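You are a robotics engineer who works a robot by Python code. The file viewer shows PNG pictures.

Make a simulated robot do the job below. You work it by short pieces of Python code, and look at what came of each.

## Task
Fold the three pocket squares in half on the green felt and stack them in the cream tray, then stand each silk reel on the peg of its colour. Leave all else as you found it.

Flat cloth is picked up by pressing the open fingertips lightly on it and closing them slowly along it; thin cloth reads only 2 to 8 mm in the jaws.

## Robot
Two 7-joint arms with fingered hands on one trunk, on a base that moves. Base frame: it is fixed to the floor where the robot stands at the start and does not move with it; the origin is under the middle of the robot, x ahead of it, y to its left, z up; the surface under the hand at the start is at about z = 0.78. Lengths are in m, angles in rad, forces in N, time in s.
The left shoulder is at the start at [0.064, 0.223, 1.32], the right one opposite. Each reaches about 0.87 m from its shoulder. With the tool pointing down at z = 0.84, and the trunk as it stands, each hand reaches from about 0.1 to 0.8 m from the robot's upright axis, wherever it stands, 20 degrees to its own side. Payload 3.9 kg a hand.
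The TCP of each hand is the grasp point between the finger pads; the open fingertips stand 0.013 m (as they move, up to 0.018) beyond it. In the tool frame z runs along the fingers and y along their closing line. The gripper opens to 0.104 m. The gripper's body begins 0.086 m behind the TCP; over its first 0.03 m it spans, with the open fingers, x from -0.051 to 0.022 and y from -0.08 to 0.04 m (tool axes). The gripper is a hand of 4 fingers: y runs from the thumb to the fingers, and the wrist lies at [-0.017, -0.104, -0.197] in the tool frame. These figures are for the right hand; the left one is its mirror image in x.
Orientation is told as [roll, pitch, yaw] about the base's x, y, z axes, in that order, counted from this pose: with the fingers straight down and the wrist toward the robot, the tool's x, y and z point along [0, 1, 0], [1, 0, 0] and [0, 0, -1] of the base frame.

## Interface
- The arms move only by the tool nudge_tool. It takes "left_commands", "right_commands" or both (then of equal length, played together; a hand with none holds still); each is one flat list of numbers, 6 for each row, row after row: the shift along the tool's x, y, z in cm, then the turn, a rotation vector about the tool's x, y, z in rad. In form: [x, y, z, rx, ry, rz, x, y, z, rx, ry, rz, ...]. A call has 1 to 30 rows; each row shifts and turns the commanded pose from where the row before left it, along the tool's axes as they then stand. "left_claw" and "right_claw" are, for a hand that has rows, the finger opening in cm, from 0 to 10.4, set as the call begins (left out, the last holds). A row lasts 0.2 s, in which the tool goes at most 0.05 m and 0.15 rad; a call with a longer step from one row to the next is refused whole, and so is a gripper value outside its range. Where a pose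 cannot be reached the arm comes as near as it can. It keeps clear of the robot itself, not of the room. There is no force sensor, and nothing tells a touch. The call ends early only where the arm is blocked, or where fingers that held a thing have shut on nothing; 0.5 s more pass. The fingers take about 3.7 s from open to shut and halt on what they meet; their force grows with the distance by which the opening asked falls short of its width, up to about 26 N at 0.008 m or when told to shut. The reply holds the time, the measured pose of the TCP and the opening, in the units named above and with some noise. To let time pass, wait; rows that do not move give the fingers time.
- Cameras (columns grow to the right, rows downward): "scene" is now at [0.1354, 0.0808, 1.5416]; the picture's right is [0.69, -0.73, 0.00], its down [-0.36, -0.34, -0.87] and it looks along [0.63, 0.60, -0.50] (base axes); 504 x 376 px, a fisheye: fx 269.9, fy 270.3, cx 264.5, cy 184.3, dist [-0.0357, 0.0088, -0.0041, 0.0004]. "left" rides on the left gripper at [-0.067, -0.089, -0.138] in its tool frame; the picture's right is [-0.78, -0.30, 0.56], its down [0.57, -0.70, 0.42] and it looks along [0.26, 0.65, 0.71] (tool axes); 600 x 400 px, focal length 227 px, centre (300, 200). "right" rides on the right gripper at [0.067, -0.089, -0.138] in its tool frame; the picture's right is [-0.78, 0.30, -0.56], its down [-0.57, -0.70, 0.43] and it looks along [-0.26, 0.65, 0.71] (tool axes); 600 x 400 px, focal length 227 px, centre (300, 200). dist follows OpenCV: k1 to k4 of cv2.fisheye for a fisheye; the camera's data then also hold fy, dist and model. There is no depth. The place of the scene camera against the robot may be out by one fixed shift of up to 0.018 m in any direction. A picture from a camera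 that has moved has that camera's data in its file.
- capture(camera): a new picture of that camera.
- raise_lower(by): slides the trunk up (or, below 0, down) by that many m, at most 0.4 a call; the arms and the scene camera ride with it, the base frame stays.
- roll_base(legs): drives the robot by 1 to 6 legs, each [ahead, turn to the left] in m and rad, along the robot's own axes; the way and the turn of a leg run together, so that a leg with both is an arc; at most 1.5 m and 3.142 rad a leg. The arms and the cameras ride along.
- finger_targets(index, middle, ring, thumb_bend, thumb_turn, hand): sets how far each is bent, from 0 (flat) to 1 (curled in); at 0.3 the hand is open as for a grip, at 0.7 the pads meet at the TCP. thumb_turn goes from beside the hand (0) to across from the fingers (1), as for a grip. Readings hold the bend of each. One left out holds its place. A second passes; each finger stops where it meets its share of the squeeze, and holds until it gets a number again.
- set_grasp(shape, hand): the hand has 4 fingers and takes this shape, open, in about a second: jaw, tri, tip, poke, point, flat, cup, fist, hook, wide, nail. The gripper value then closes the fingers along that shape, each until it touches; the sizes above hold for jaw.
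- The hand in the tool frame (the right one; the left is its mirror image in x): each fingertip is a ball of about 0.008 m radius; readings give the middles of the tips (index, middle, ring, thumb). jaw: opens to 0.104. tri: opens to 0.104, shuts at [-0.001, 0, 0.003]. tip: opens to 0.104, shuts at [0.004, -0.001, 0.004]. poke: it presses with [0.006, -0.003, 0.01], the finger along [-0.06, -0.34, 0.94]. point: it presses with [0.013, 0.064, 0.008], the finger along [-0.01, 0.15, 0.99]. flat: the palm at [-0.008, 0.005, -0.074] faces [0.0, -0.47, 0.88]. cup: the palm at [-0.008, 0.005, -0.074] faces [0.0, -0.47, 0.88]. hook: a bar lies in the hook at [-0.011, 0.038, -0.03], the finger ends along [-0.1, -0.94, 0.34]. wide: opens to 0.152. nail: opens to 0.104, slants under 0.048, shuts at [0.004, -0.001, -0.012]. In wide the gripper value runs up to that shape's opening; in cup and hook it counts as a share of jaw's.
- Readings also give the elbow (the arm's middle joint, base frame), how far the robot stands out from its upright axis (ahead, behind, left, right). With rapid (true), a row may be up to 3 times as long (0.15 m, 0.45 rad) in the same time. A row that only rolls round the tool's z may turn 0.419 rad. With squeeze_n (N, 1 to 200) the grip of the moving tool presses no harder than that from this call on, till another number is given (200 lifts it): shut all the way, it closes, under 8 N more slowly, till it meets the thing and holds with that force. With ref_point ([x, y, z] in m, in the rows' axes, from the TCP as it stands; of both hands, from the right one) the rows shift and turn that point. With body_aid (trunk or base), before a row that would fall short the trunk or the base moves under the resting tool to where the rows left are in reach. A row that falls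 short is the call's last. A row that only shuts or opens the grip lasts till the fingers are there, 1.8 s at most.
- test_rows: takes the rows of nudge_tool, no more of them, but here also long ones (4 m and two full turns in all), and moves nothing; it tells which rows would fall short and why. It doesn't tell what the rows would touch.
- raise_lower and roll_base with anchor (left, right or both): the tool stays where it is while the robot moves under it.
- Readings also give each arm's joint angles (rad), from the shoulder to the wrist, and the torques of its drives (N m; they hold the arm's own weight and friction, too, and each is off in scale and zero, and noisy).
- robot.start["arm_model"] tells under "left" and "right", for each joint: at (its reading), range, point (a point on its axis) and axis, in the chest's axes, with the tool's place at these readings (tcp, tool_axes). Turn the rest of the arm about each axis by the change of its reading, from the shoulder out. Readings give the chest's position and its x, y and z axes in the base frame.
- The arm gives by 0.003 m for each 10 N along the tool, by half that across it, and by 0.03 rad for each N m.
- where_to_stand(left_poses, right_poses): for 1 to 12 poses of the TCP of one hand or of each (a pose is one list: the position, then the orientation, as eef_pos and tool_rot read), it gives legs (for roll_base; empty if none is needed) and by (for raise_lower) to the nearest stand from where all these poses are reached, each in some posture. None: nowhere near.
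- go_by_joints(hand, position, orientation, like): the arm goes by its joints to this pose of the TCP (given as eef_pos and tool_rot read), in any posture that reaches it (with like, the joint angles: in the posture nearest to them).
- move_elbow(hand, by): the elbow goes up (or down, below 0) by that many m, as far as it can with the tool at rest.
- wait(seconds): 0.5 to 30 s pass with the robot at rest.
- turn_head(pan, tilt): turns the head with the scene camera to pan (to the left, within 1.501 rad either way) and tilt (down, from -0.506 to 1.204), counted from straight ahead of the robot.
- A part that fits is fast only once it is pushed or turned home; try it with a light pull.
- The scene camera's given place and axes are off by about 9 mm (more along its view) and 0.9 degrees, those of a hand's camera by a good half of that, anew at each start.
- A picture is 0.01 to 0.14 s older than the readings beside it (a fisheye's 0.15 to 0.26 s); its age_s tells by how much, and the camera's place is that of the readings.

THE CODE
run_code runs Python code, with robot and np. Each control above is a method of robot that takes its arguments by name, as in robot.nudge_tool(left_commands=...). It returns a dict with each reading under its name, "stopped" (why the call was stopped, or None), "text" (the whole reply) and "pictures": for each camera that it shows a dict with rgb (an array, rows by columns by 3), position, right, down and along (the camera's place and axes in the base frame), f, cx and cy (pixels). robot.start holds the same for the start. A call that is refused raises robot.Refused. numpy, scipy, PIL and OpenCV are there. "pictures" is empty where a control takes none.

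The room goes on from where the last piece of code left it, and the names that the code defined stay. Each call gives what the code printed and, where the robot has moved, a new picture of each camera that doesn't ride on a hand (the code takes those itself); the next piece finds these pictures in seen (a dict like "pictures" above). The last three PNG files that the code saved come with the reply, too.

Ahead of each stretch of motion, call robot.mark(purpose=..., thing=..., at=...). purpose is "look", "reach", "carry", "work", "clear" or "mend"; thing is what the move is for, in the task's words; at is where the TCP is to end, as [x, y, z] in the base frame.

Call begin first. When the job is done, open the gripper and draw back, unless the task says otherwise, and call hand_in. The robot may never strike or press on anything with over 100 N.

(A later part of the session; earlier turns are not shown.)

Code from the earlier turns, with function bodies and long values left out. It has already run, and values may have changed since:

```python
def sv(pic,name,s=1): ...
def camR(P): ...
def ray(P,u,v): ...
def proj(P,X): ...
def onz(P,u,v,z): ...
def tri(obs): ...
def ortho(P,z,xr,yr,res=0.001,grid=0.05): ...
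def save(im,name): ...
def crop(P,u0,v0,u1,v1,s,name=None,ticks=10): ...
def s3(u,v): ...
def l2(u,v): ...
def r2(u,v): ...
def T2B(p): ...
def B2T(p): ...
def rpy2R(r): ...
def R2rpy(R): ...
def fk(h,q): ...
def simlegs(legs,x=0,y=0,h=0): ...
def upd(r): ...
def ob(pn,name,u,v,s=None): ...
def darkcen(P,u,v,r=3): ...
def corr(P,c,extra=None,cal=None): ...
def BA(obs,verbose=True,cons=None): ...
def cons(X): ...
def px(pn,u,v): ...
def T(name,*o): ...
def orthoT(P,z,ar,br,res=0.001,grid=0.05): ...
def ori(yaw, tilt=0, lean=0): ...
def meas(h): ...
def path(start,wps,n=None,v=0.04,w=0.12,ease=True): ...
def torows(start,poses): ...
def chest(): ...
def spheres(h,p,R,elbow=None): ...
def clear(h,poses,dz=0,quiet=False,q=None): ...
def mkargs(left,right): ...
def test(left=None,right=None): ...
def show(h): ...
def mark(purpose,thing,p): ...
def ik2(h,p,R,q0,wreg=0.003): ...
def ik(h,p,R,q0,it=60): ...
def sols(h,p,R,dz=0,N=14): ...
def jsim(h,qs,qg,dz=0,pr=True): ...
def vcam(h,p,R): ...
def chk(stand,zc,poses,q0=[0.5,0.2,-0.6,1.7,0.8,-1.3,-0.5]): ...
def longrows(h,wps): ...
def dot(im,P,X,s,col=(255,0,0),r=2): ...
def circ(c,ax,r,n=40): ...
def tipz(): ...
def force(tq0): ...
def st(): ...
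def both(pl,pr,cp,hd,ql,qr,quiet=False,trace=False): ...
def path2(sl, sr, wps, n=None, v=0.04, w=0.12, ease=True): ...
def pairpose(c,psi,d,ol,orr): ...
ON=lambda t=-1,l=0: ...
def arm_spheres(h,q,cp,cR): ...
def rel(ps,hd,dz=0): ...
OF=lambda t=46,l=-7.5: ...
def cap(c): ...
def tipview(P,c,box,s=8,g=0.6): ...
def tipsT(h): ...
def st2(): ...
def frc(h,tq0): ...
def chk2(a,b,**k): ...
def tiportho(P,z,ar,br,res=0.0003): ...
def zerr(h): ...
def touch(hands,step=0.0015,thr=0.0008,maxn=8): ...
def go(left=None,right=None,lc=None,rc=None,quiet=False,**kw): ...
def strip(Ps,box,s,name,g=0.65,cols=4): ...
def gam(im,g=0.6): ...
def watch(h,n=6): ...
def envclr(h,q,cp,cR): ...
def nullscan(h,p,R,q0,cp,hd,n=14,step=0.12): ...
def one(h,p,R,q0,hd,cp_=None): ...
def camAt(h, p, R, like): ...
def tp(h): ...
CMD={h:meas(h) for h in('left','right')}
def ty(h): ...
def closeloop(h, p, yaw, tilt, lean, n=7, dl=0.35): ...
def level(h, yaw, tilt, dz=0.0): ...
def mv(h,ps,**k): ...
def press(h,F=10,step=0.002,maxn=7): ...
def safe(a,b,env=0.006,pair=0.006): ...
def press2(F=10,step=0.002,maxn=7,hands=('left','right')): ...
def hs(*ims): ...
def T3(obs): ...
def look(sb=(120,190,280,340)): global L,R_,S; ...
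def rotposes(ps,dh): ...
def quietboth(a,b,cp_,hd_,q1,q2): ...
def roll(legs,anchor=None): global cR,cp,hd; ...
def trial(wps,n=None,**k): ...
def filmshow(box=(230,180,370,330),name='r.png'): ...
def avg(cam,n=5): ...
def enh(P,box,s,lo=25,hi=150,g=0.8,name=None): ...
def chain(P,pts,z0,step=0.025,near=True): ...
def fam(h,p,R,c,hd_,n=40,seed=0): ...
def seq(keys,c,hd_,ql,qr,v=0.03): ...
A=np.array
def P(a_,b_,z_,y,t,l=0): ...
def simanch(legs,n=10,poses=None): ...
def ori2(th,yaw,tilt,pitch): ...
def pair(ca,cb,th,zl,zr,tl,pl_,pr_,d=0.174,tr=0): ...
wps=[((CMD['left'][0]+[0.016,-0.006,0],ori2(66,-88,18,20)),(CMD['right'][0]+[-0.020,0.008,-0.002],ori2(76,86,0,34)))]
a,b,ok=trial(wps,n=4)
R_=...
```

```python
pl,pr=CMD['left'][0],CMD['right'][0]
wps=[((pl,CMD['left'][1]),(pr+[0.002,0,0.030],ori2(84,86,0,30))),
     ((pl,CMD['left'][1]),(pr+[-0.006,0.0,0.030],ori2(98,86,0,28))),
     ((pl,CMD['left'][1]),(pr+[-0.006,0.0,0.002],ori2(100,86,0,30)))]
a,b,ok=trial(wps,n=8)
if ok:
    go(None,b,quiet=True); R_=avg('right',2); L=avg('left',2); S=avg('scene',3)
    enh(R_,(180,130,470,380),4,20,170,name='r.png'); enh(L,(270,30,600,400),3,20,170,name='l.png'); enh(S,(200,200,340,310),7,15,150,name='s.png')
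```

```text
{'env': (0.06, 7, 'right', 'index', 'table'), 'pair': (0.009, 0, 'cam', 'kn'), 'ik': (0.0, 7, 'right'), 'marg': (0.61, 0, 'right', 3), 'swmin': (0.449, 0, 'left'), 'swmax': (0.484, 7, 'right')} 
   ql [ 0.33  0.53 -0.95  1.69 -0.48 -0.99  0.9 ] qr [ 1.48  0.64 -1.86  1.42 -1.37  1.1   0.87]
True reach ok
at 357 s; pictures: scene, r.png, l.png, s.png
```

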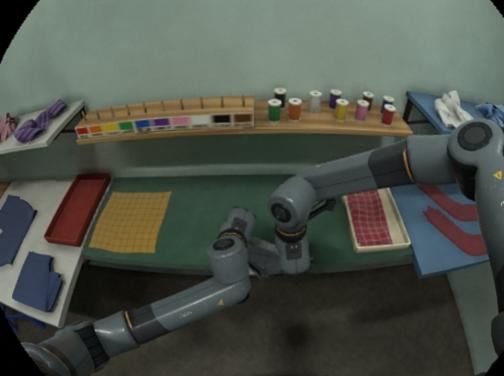

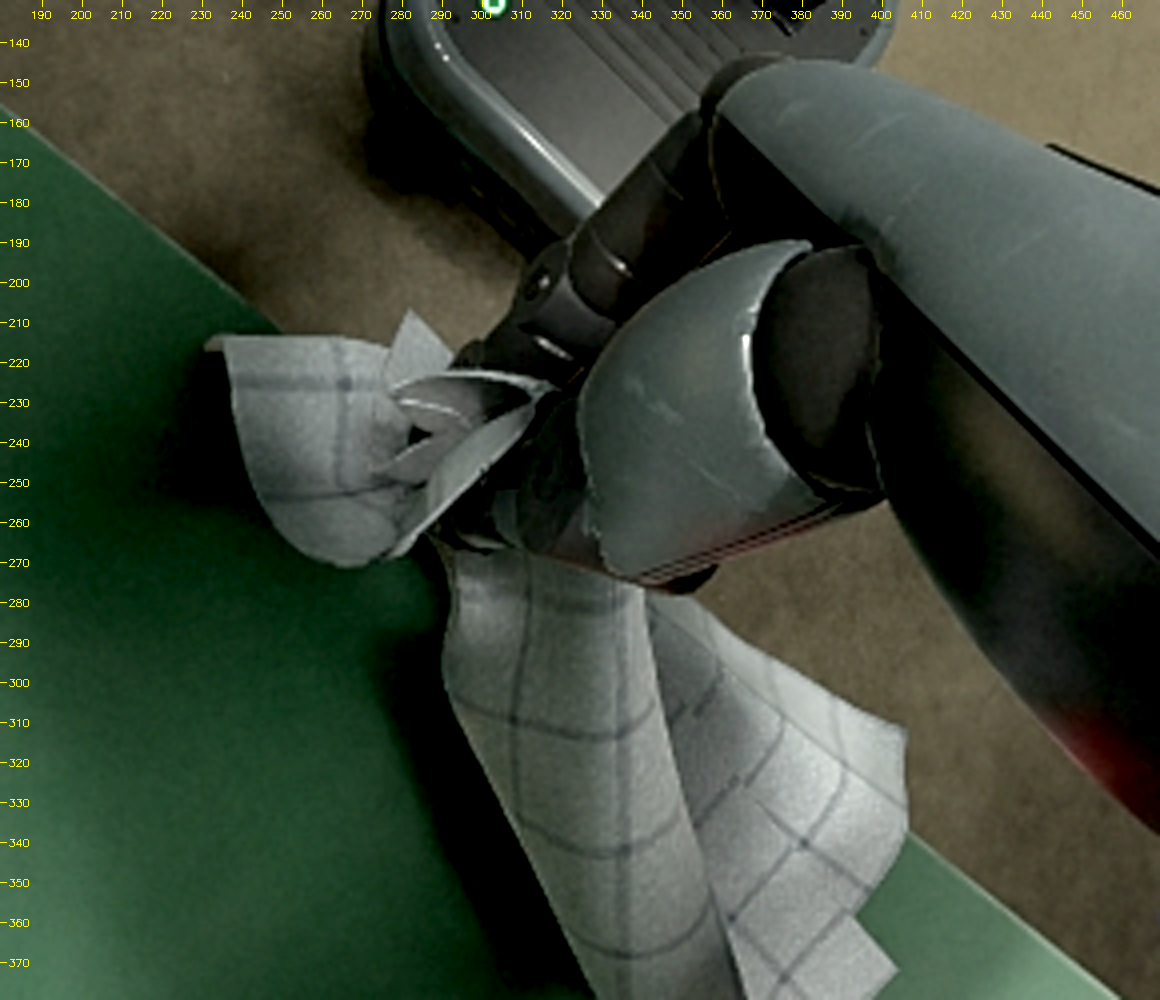

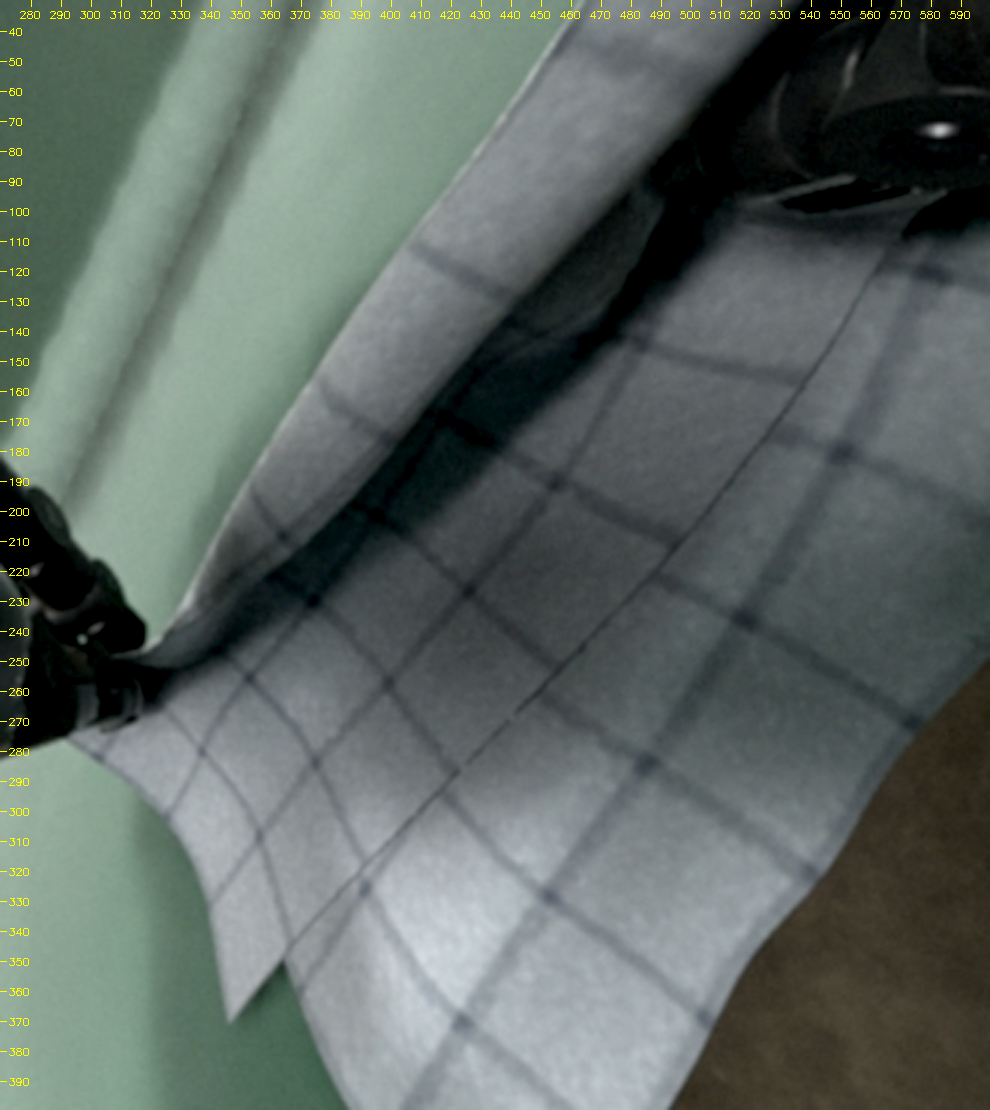

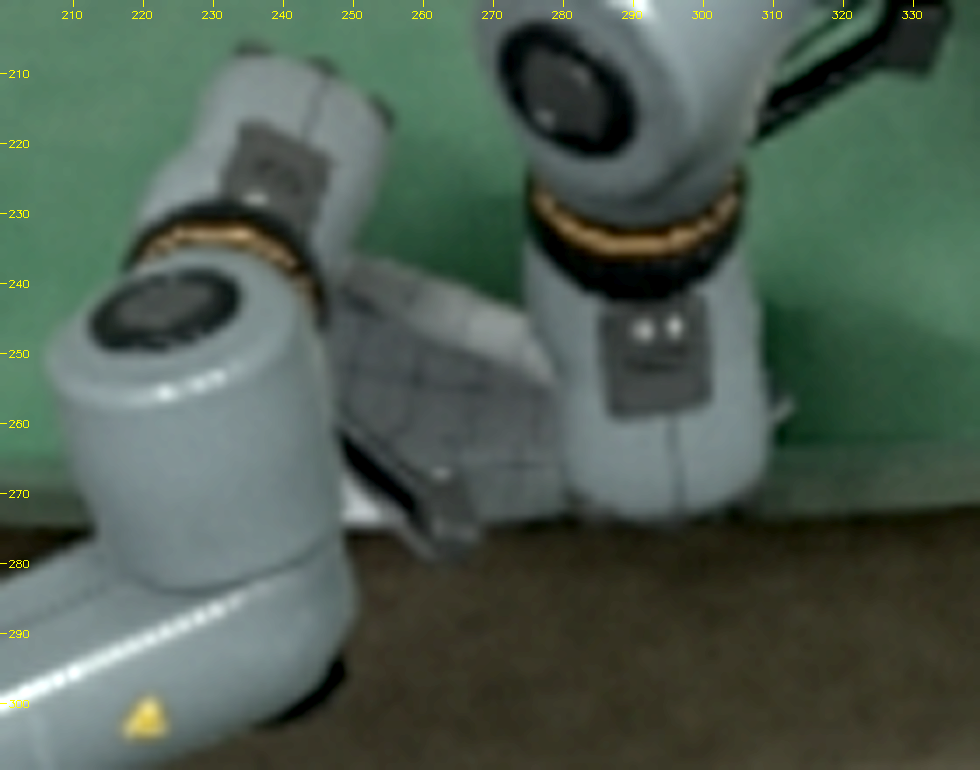

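```python
pl,pr=CMD['left'][0],CMD['right'][0]
wps=[((pl,CMD['left'][1]),(pr+[0.004,0.002,0.035],ori2(94,86,0,24))),
     ((pl,CMD['left'][1]),(pr+[0.0,0.006,0.052],ori2(86,86,0,4)))]
print(np.linalg.norm(wps[-1][0][0]-wps[-1][1][0]))
a,b,ok=trial(wps,n=6)
if ok:
    go(None,b,quiet=True); R_=avg('right',2); L=avg('left',2); S=avg('scene',3)
    enh(R_,(180,130,470,380),4,20,170,name='r.png'); enh(L,(270,0,600,400),3,20,170,name='l.png'); enh(S,(200,200,340,310),7,15,150,name='s.png')
```

```text
0.18043675826927497
{'env': (0.055, 5, 'right', 'housing', 'shelf'), 'pair': (0.015, 0, 'cam', 'kn'), 'ik': (0.0, 5, 'right'), 'marg': (0.52, 5, 'right', 6), 'swmin': (0.449, 0, 'left'), 'swmax': (0.556, 5, 'right')} 
   ql [ 0.33  0.53 -0.95  1.69 -0.48 -0.99  0.9 ] qr [ 1.45  0.57 -1.82  1.06 -0.88  1.48  0.69]
True reach ok
at 359 s; pictures: scene, r.png, l.png, s.png
```

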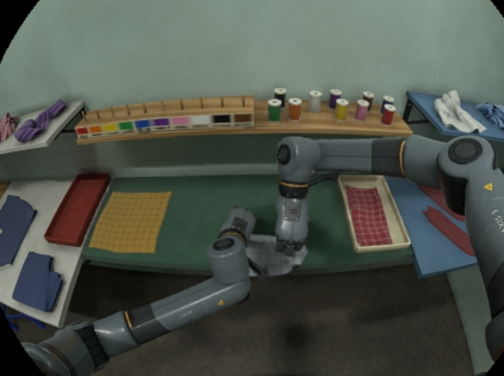

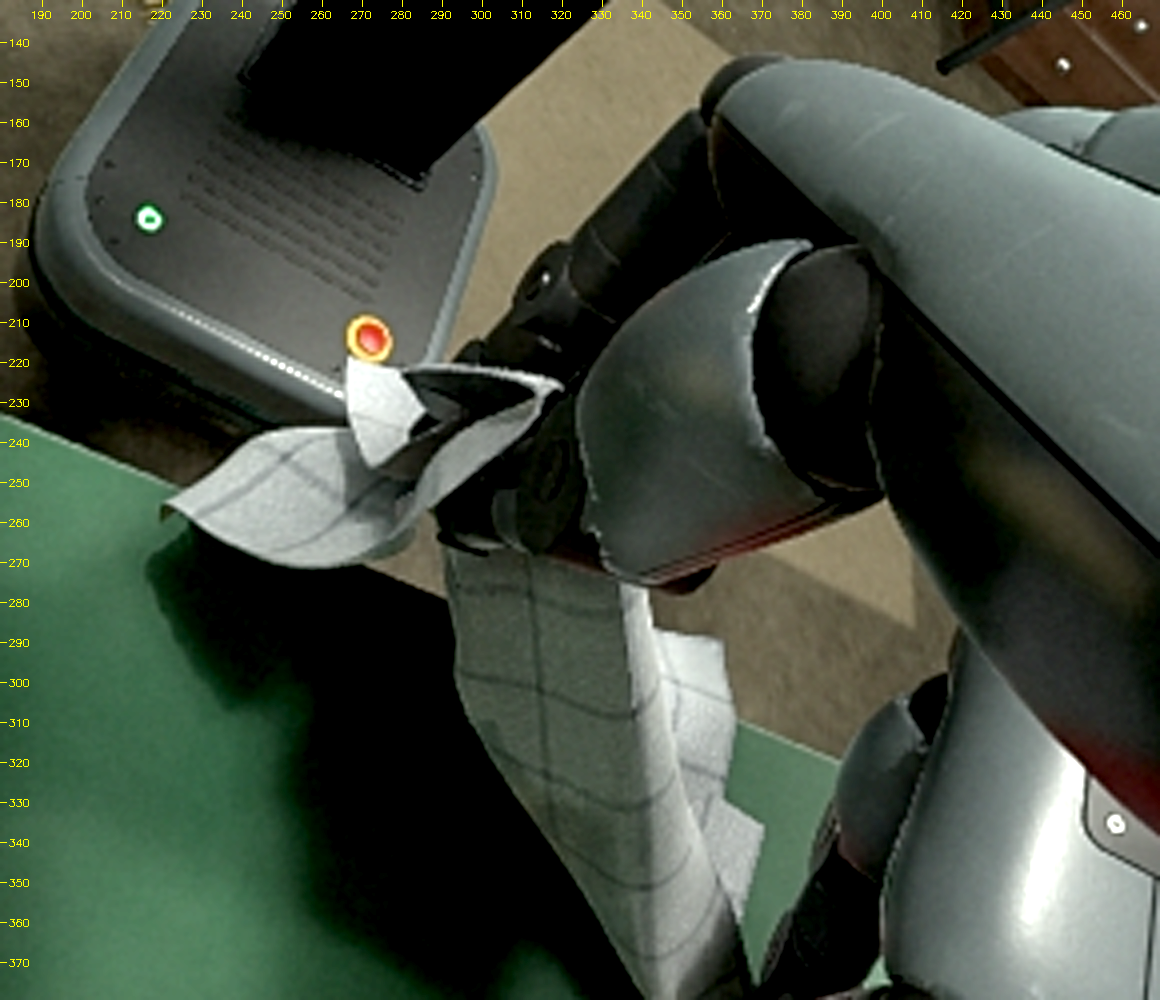

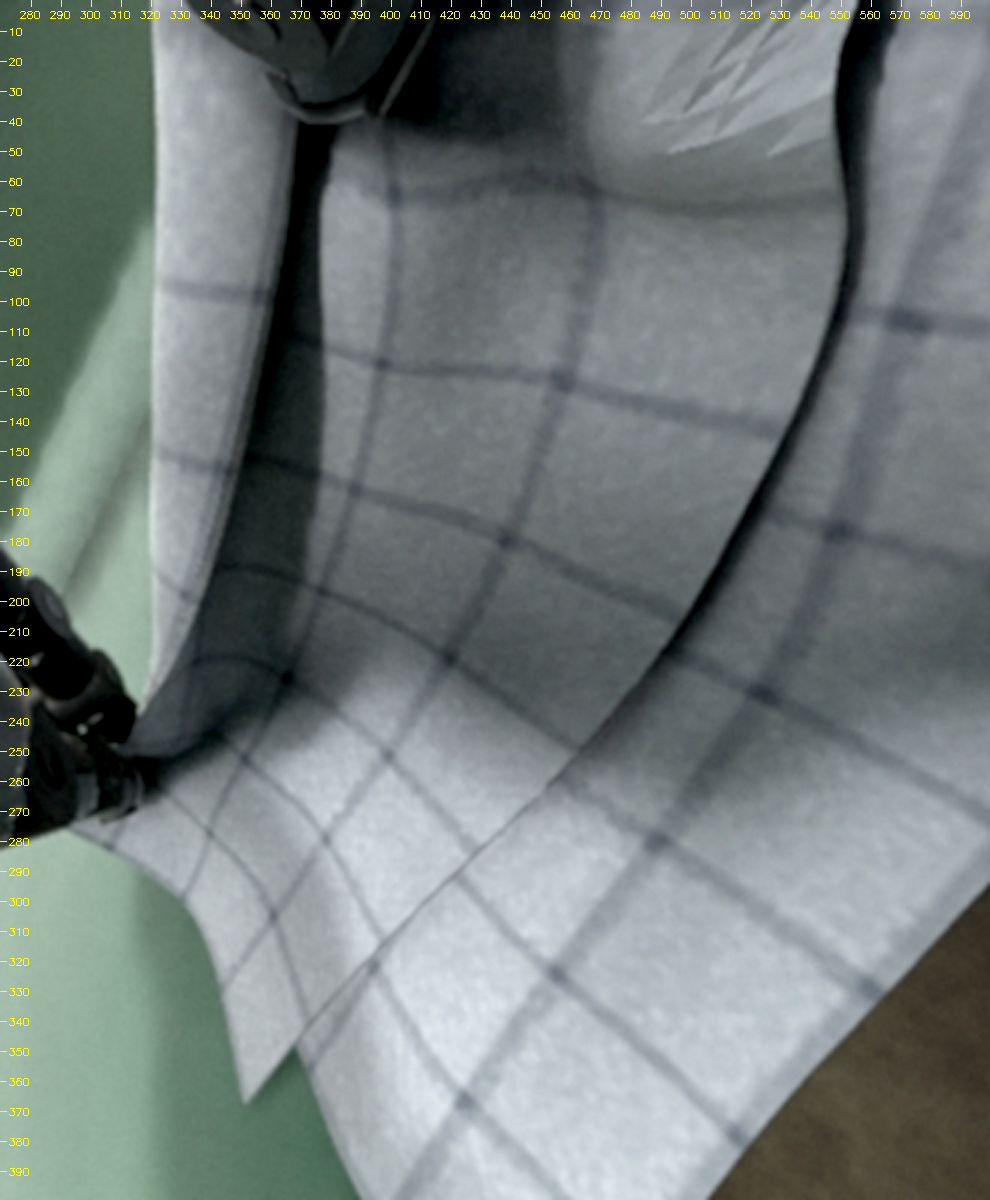

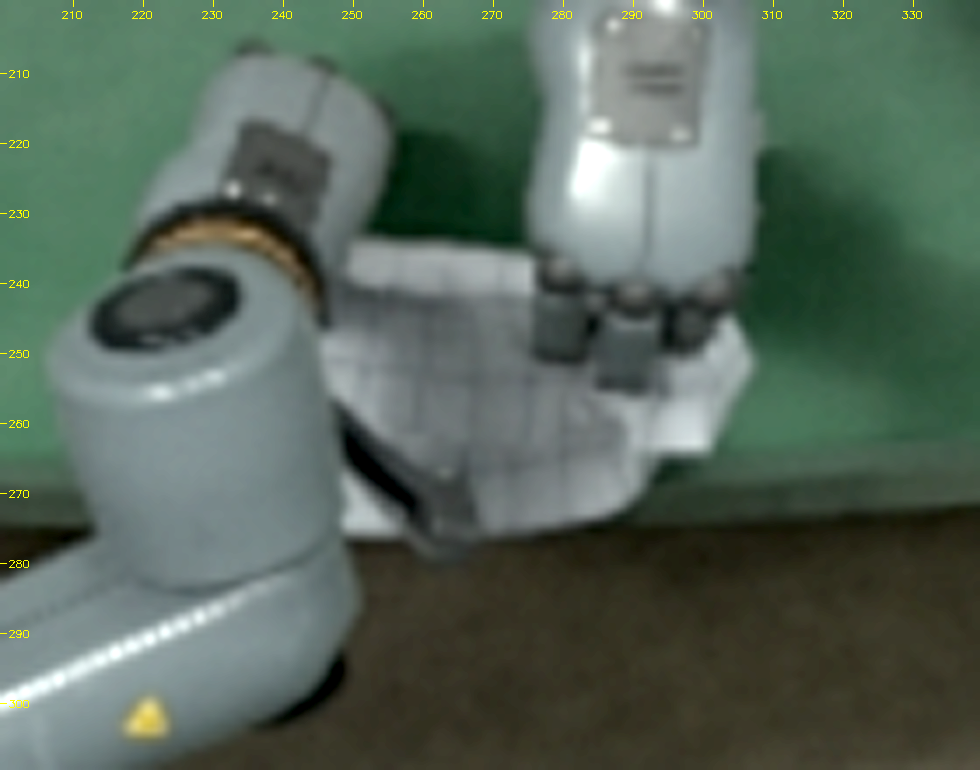

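```python
C=corr(S,'S')
for n,o in [('low near',[(R_,220,258),(C,307,252)]),('up near',[(R_,266,219),(C,301,264)]),('up near b',[(R_,245,237),(C,301,264)])]:
    t=tri(o); X=t[0] if isinstance(t,tuple) else t
    print(n,B2T(X).round(3),[(proj(P_,X)-[u,v]).round(1).tolist() for P_,u,v in o])
print('far low corner',B2T(onz(R_,360,290,0.77)).round(3),B2T(onz(R_,360,290,0.78)).round(3),'edge',B2T(onz(R_,380,316,0.778)).round(3),B2T(onz(R_,200,241,0.778)).round(3))
print(CMD['right'][0],CMD['left'][0])
enh(R_,(205,200,345,300),9,10,150,name='r.png'); enh(avg('scene',6),(265,225,320,285),16,40,190,name='s.png')
```

```text
low near [0.516 0.239 0.822] [[1.5, 1.5], [0.6, 0.2]]
up near [0.472 0.26  0.836] [[1.4, 1.4], [0.7, 0.2]]
up near b [0.486 0.255 0.811] [[1.9, 1.9], [0.9, 0.3]]
far low corner [0.47  0.447 0.77 ] [0.473 0.437 0.78 ] edge [0.495 0.48  0.778] [0.496 0.22  0.778]
[0.4966 0.2808 0.872 ] [0.5894 0.4272 0.822 ]
at 359 s; pictures: r.png, s.png
```

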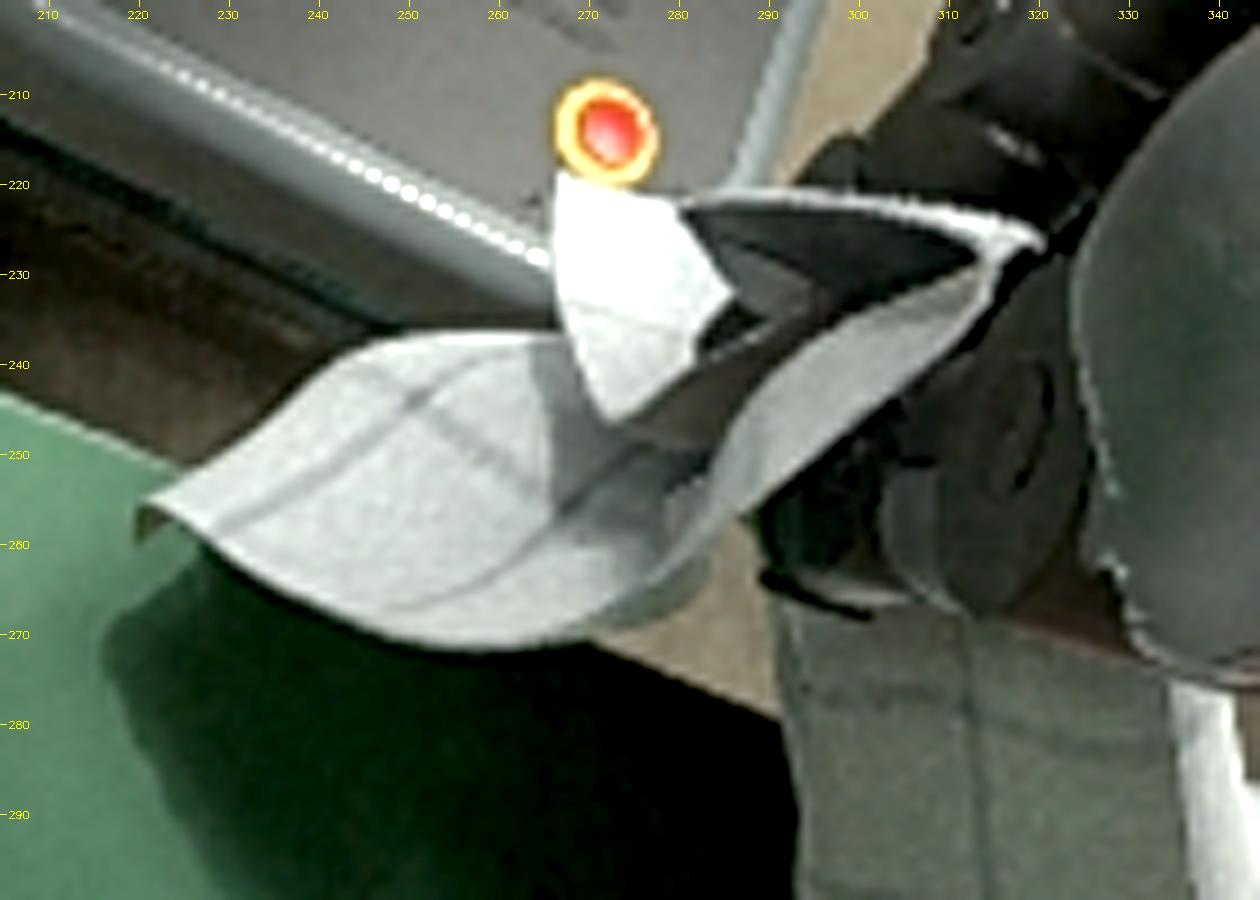

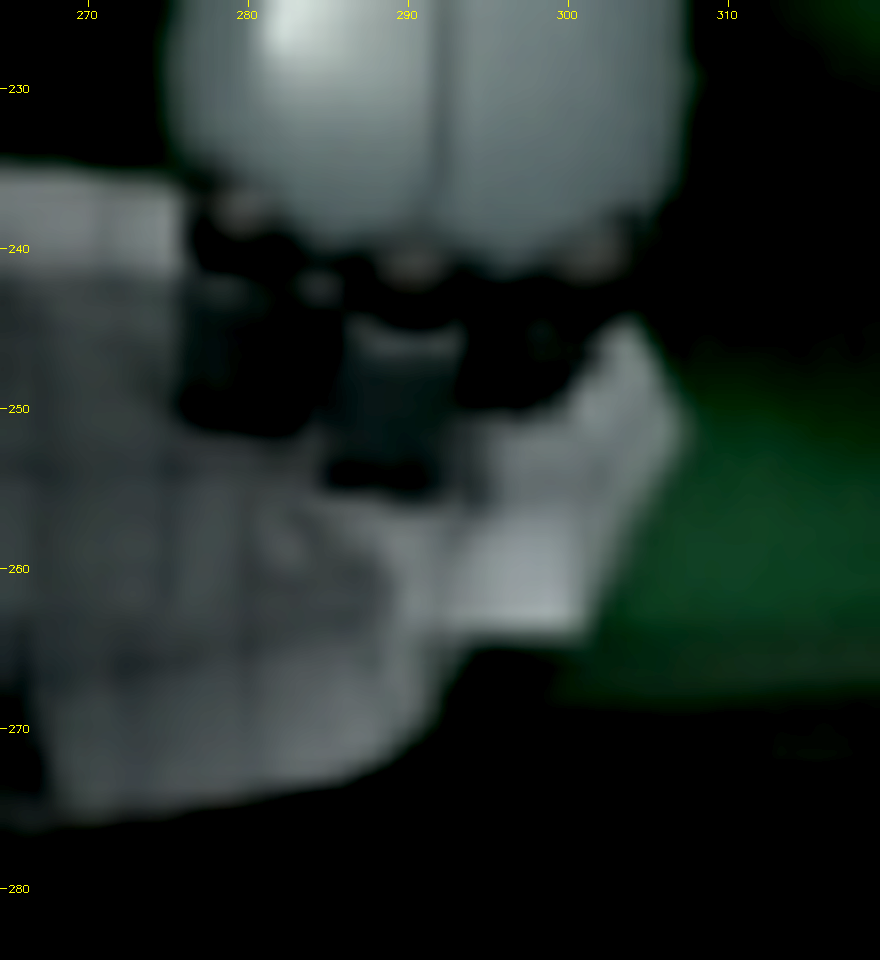

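```python
pl,pr=CMD['left'][0],CMD['right'][0]
Rl=ori2(80,-88,10,20)
wps=[((pl+[-0.003,0,0],ori2(76,-88,12,20)),(A([0.470,0.292,0.862]),ori2(86,86,0,4))),
     ((pl+[-0.005,0,0],Rl),(A([0.462,0.293,0.835]),ori2(86,86,0,4))),
     ((pl+[-0.004,0,0],Rl),(A([0.470,0.288,0.815]),ori2(85,86,0,8))),
     ((pl+[0,0,0],Rl),(A([0.497,0.275,0.812]),ori2(84,86,0,22)))]
print([round(np.linalg.norm(w[0][0]-w[1][0]),3) for w in wps])
a,b,ok=trial(wps,n=10)
if ok:
    go(a,b,quiet=True); R_=avg('right',2); L=avg('left',2); S=avg('scene',3)
    enh(R_,(180,130,470,380),4,20,170,name='r.png'); enh(L,(270,0,600,400),3,20,170,name='l.png'); enh(S,(200,200,340,310),7,15,150,name='s.png')
```

```text
[np.float64(0.183), np.float64(0.182), np.float64(0.181), np.float64(0.178)]
{'env': (0.055, 9, 'right', 'ring', 'table'), 'pair': (-0.015, 4, 'cam', 'kn'), 'ik': (0.0, 9, 'right'), 'marg': (0.55, 0, 'right', 6), 'swmin': (0.447, 4, 'left'), 'swmax': (0.553, 0, 'right')} 
   ql [ 0.28  0.46 -0.87  1.68 -0.46 -1.04  1.05] qr [ 1.4   0.67 -1.83  1.31 -1.15  1.08  0.86]
False reach ok
at 359 s; pictures: scene
```

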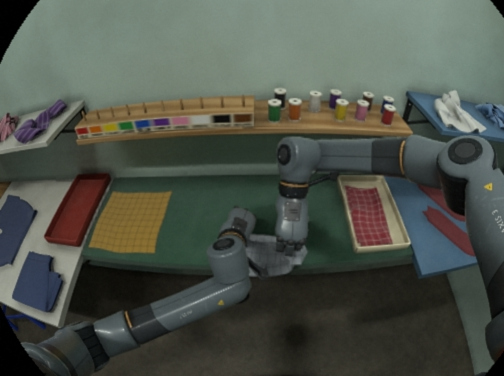

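```python
Rl=ori2(52,-88,8,20)
wps=[((pl+[-0.003,0,0],ori2(56,-88,10,20)),(A([0.472,0.290,0.862]),ori2(86,86,0,4))),
     ((pl+[-0.006,0,0],Rl),(A([0.462,0.291,0.835]),ori2(86,86,0,4))),
     ((pl+[-0.005,0,0],Rl),(A([0.470,0.287,0.815]),ori2(85,86,0,8))),
     ((pl+[0,0,0],Rl),(A([0.497,0.275,0.812]),ori2(84,86,0,22)))]
print([round(np.linalg.norm(w[0][0]-w[1][0]),3) for w in wps])
a,b,ok=trial(wps,n=10)
if ok:
    go(a,b,quiet=True); R_=avg('right',2); L=avg('left',2); S=avg('scene',3)
    enh(R_,(180,130,470,380),4,20,170,name='r.png'); enh(L,(270,0,600,400),3,20,170,name='l.png'); enh(S,(200,200,340,310),7,15,150,name='s.png')
```

```text
[np.float64(0.183), np.float64(0.183), np.float64(0.181), np.float64(0.178)]
{'env': (0.055, 9, 'right', 'ring', 'table'), 'pair': (0.029, 0, 'cam', 'ring'), 'ik': (0.0, 9, 'right'), 'marg': (0.55, 0, 'right', 6), 'swmin': (0.439, 4, 'left'), 'swmax': (0.554, 0, 'right')} 
   ql [ 0.38  0.72 -0.97  1.77 -0.16 -0.72  0.72] qr [ 1.4   0.67 -1.83  1.31 -1.15  1.08  0.86]
True reach ok
at 362 s; pictures: scene, r.png, l.png, s.png
```

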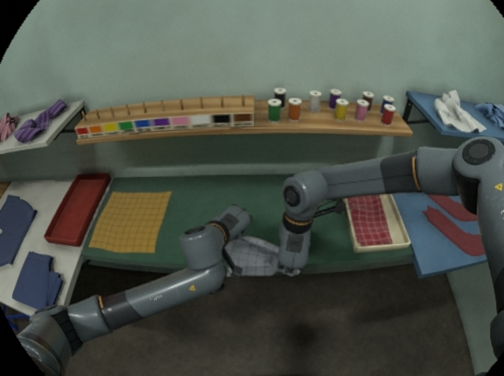

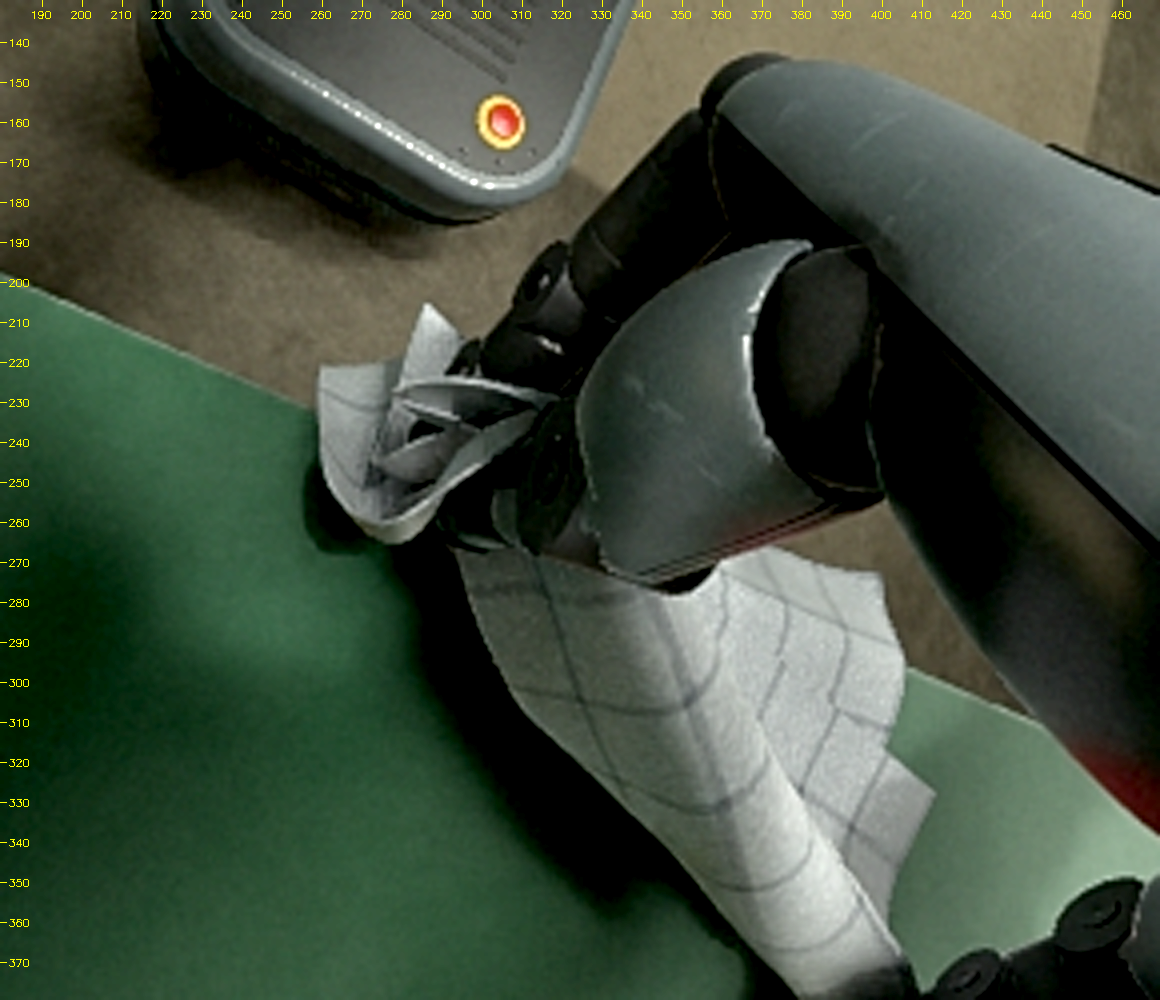

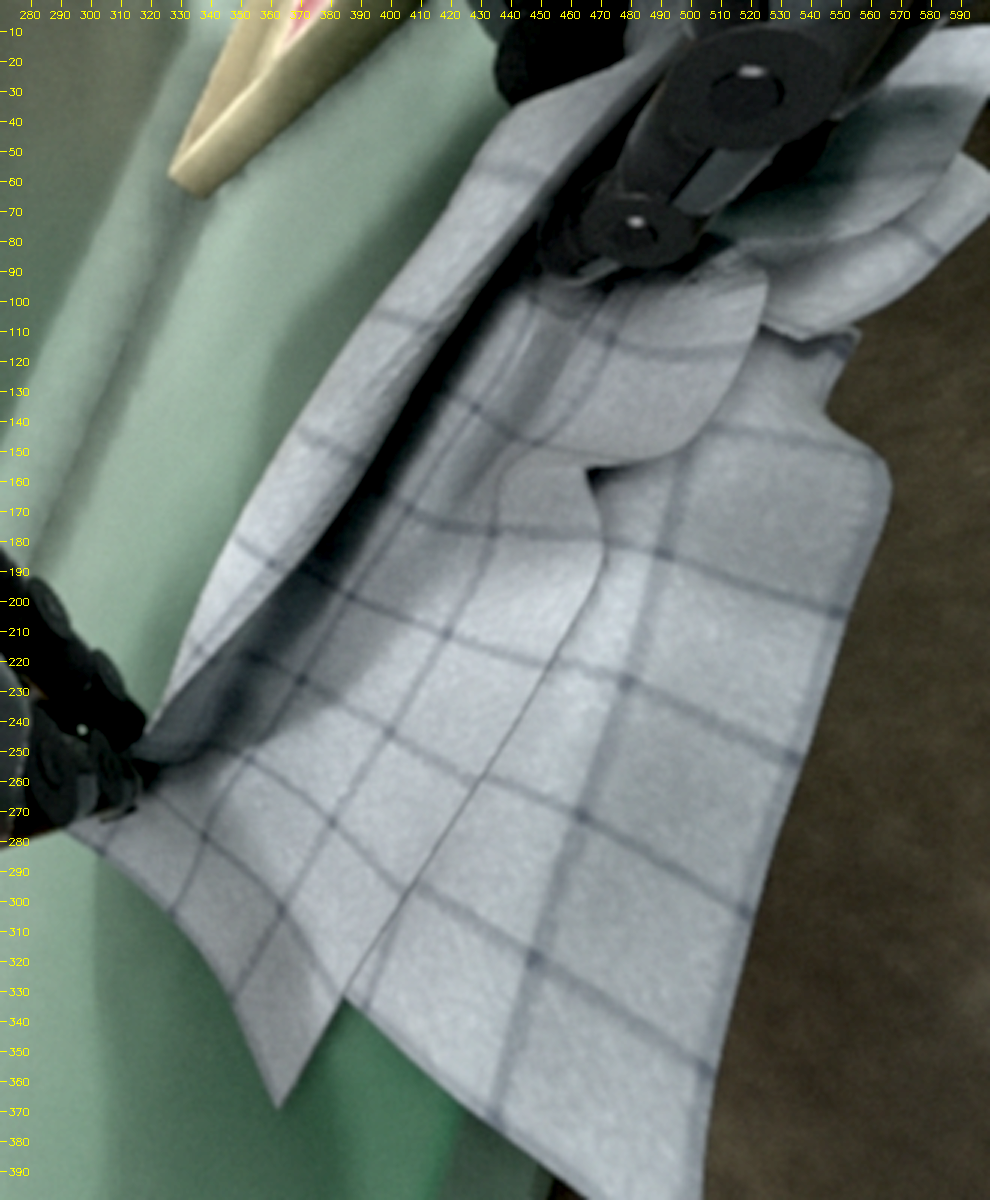

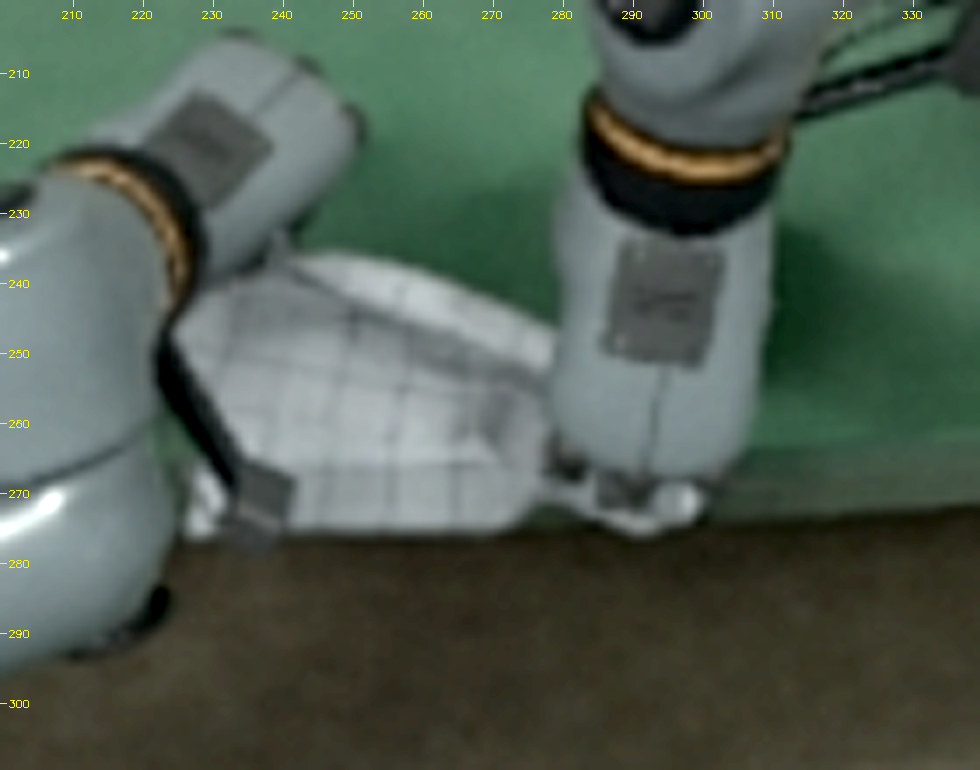

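```python
pl=CMD['left'][0]; Rl=CMD['left'][1]
a=path(CMD['left'],[(pl+[0.004,0,0.001],Rl)],n=3,ease=False)
a+=path(a[-1],[(pl+[0.002,0.004,0.035],Rl),(A([0.50,0.455,0.865]),ori(-15,38,0)),(A([0.43,0.44,0.825]),ori(-4,55,0)),(A([0.425,0.43,0.795]),ori(0,62,0))],n=12)
ok=safe(a,None); t=robot.test_rows(**mkargs(a,None))['text']; print(t[:60])
if ok and t.startswith('every'):
    mark('reach','grey pocket square',a[-1][0])
    go(a,None,lc=4.0); R_=avg('right',2); L=avg('left',2); S=avg('scene',3)
    enh(R_,(250,180,520,400),4,20,170,name='r.png'); enh(L,(200,60,560,400),3,20,170,name='l.png'); enh(S,(200,200,340,310),7,15,150,name='s.png')
```

```text
{'env': (0.055, 0, 'right', 'ring', 'table'), 'pair': (0.062, 1, 'cam', 'kn'), 'ik': (0.0001, 10, 'left'), 'marg': (0.51, 8, 'left', 4), 'swmin': (0.357, 9, 'left'), 'swmax': (0.507, 14, 'right')} 
   ql [-0.24  0.49 -0.85  1.54 -2.01 -1.05  2.36] qr [ 1.38  0.68 -1.8   1.32 -1.18  1.1   0.87]
every row is in reach
left fingertips at the last pose, as n
left t 365.1 pos [0.4247 0.4302 0.7951] err [-0.0003  0.0002  0.0001] rot [-0.002 -0.002  0.   ] w 0.0396 tq [2.71, 0.03, 0.82, 6.59, -0.32, -0.71, 0.1]
at 365 s; pictures: scene, r.png, l.png, s.png
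```

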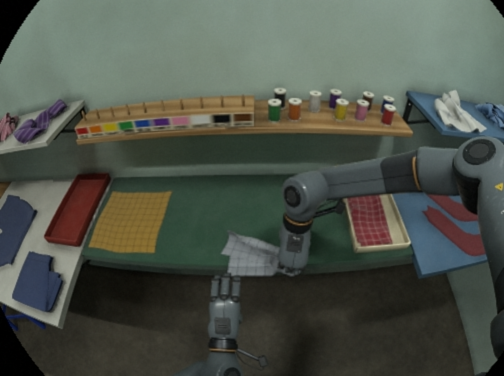

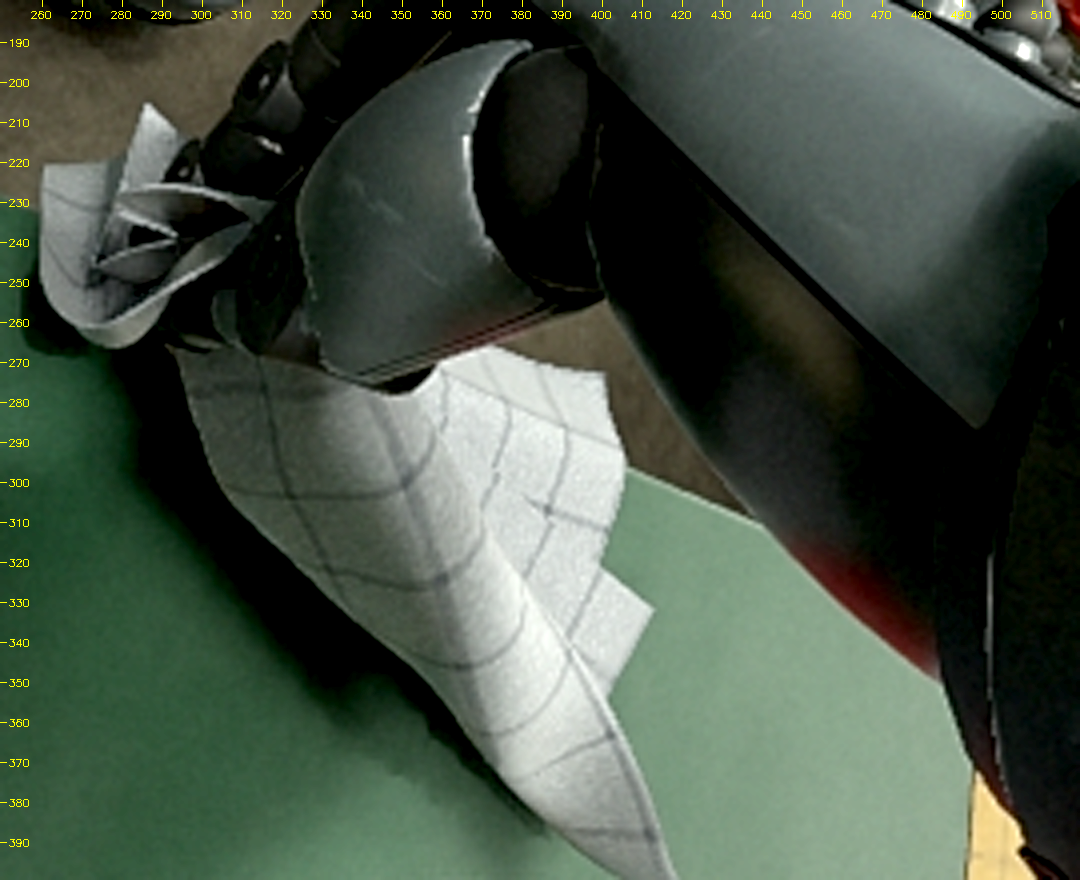

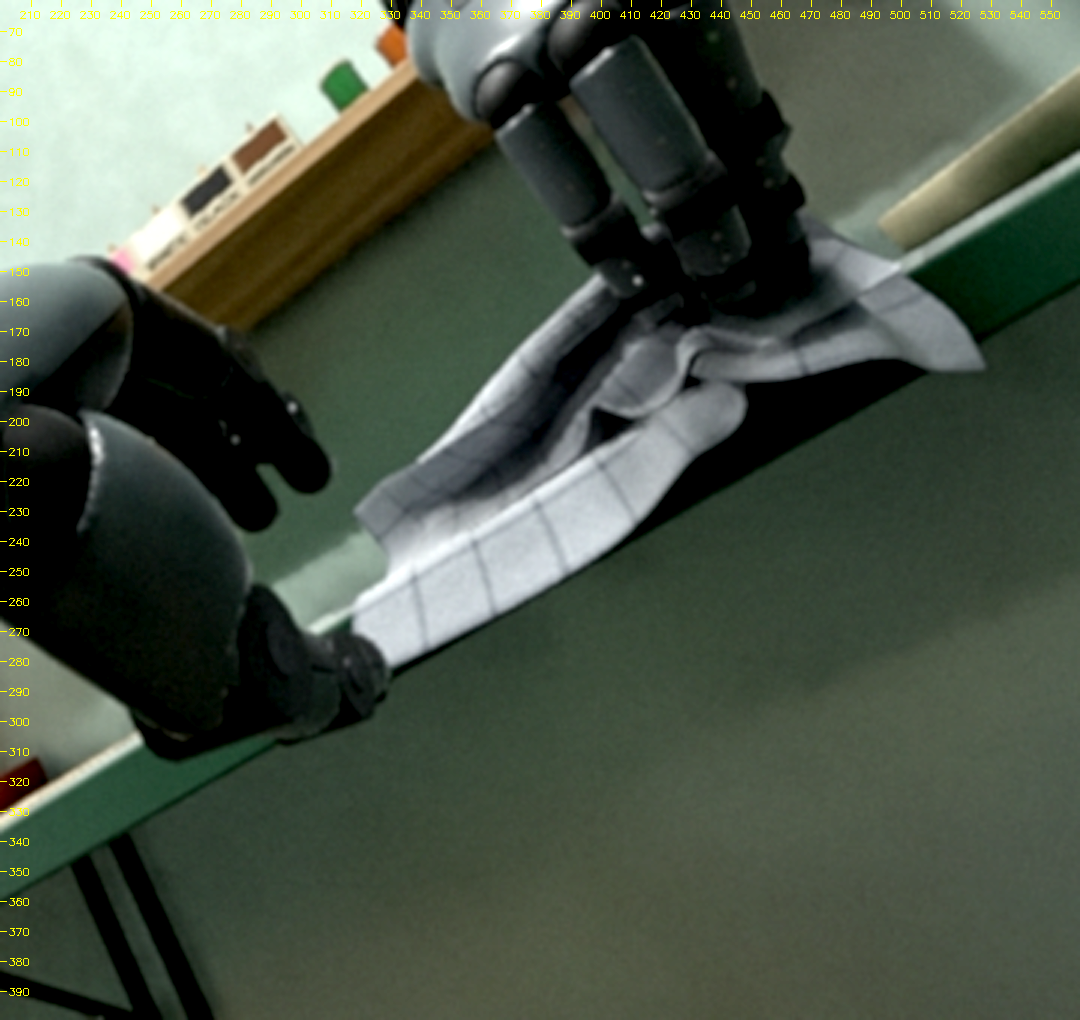

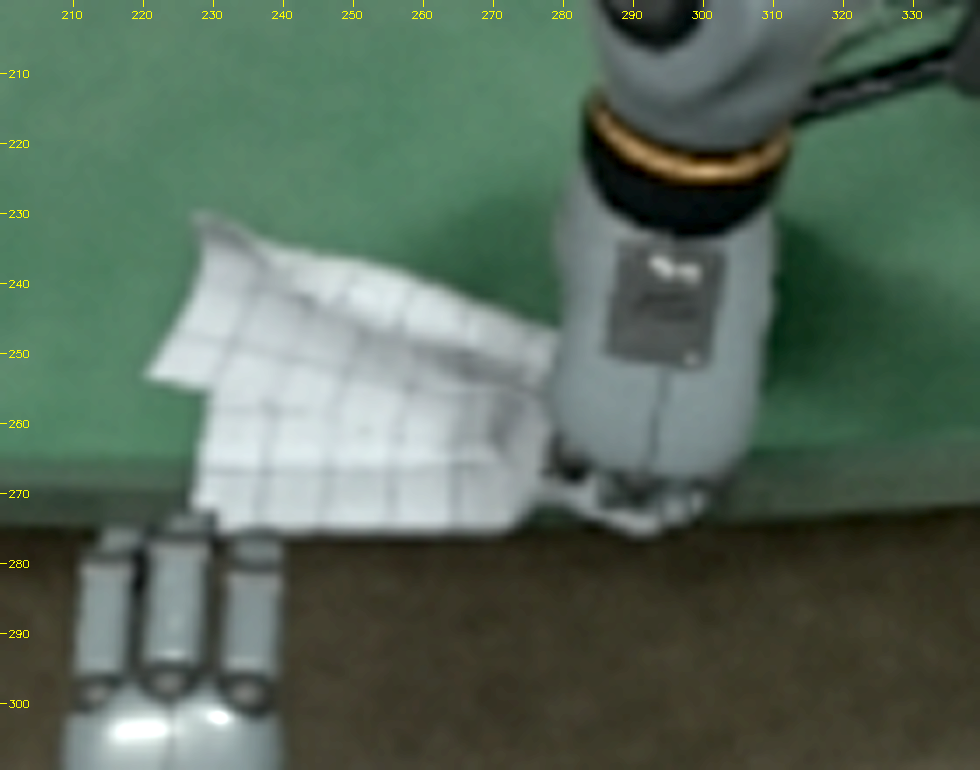

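```python
C=corr(S,'S')
def ona(P_,u,v,a_,ax=0):
    o,d=ray(P_,u,v); o=B2T(o); d=B2T(d); return o+d*(a_-o[ax])/d[ax]
print('cam',B2T(L['position']))
print('top edge',[ona(L,*uv,0.497).round(3).tolist() for uv in [(200,336),(310,271),(520,141)]],'bottom',[ona(L,*uv,0.497).round(3).tolist() for uv in [(200,358),(300,302),(540,166)]])
for n,o in [('C1L9',[(L,338,251),(C,237.5,266)]),('C1L10',[(L,342,277),(C,237,275.5)]),('C2L9',[(L,358,239),(C,246.5,266)]),('C2L10',[(L,365,264),(C,246.3,275.7)]),('C0L9',[(L,317,263),(C,228,266)]),
            ('C1L9R',[(L,338,251),(R_,391,287)]),('C1L10R',[(L,342,277),(R_,384,272)]),('C1L9RS',[(C,237.5,266),(R_,391,287)]),('C0L10RS',[(C,227,275),(R_,400,273)])]:
    t=tri(o); X=t[0] if isinstance(t,tuple) else t
    print(n,B2T(X).round(3),[(proj(P_,X)-[u,v]).round(1).tolist() for P_,u,v in o])
print(tipsT('left').round(3)); print(proj(C,T2B(tipsT('left')[1])),proj(L,T2B(tipsT('left')[0])),proj(L,T2B(tipsT('left')[3])))
enh(L,(270,190,420,320),8,20,190,name='l.png')
```

```text
cam [0.2619 0.3627 0.7818]
top edge [[0.497, 0.637, 0.775], [0.497, 0.462, 0.772], [0.497, 0.244, 0.772]] bottom [[0.497, 0.652, 0.752], [0.497, 0.49, 0.75], [0.497, 0.246, 0.747]]
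C1L9 [0.504 0.424 0.774] [[1.2, -0.8], [-0.5, 0.1]]
C1L10 [0.485 0.428 0.752] [[2.7, -1.9], [-1.1, 0.3]]
C2L9 [0.505 0.4   0.773] [[1.0, -0.7], [-0.4, 0.1]]
C2L10 [0.485 0.403 0.752] [[2.6, -1.7], [-1.1, 0.2]]
C0L9 [0.503 0.45  0.775] [[1.6, -1.1], [-0.7, 0.2]]
C1L9R [0.494 0.423 0.774] [[-0.3, -0.1], [-0.3, -0.1]]
C1L10R [0.478 0.429 0.753] [[-0.5, -0.2], [-0.4, -0.1]]
C1L9RS [0.497 0.42  0.78 ] [[0.6, 1.2], [1.6, 3.1]]
C0L10RS [0.476 0.448 0.766] [[0.9, 1.5], [2.0, 3.6]]
[[0.441 0.421 0.818]
 [0.442 0.441 0.818]
 [0.438 0.462 0.819]
 [0.413 0.43  0.768]]
[227.3947 279.1808] [298.1206 214.4483] [312.1062 283.0255]
at 365 s; pictures: l.png
```

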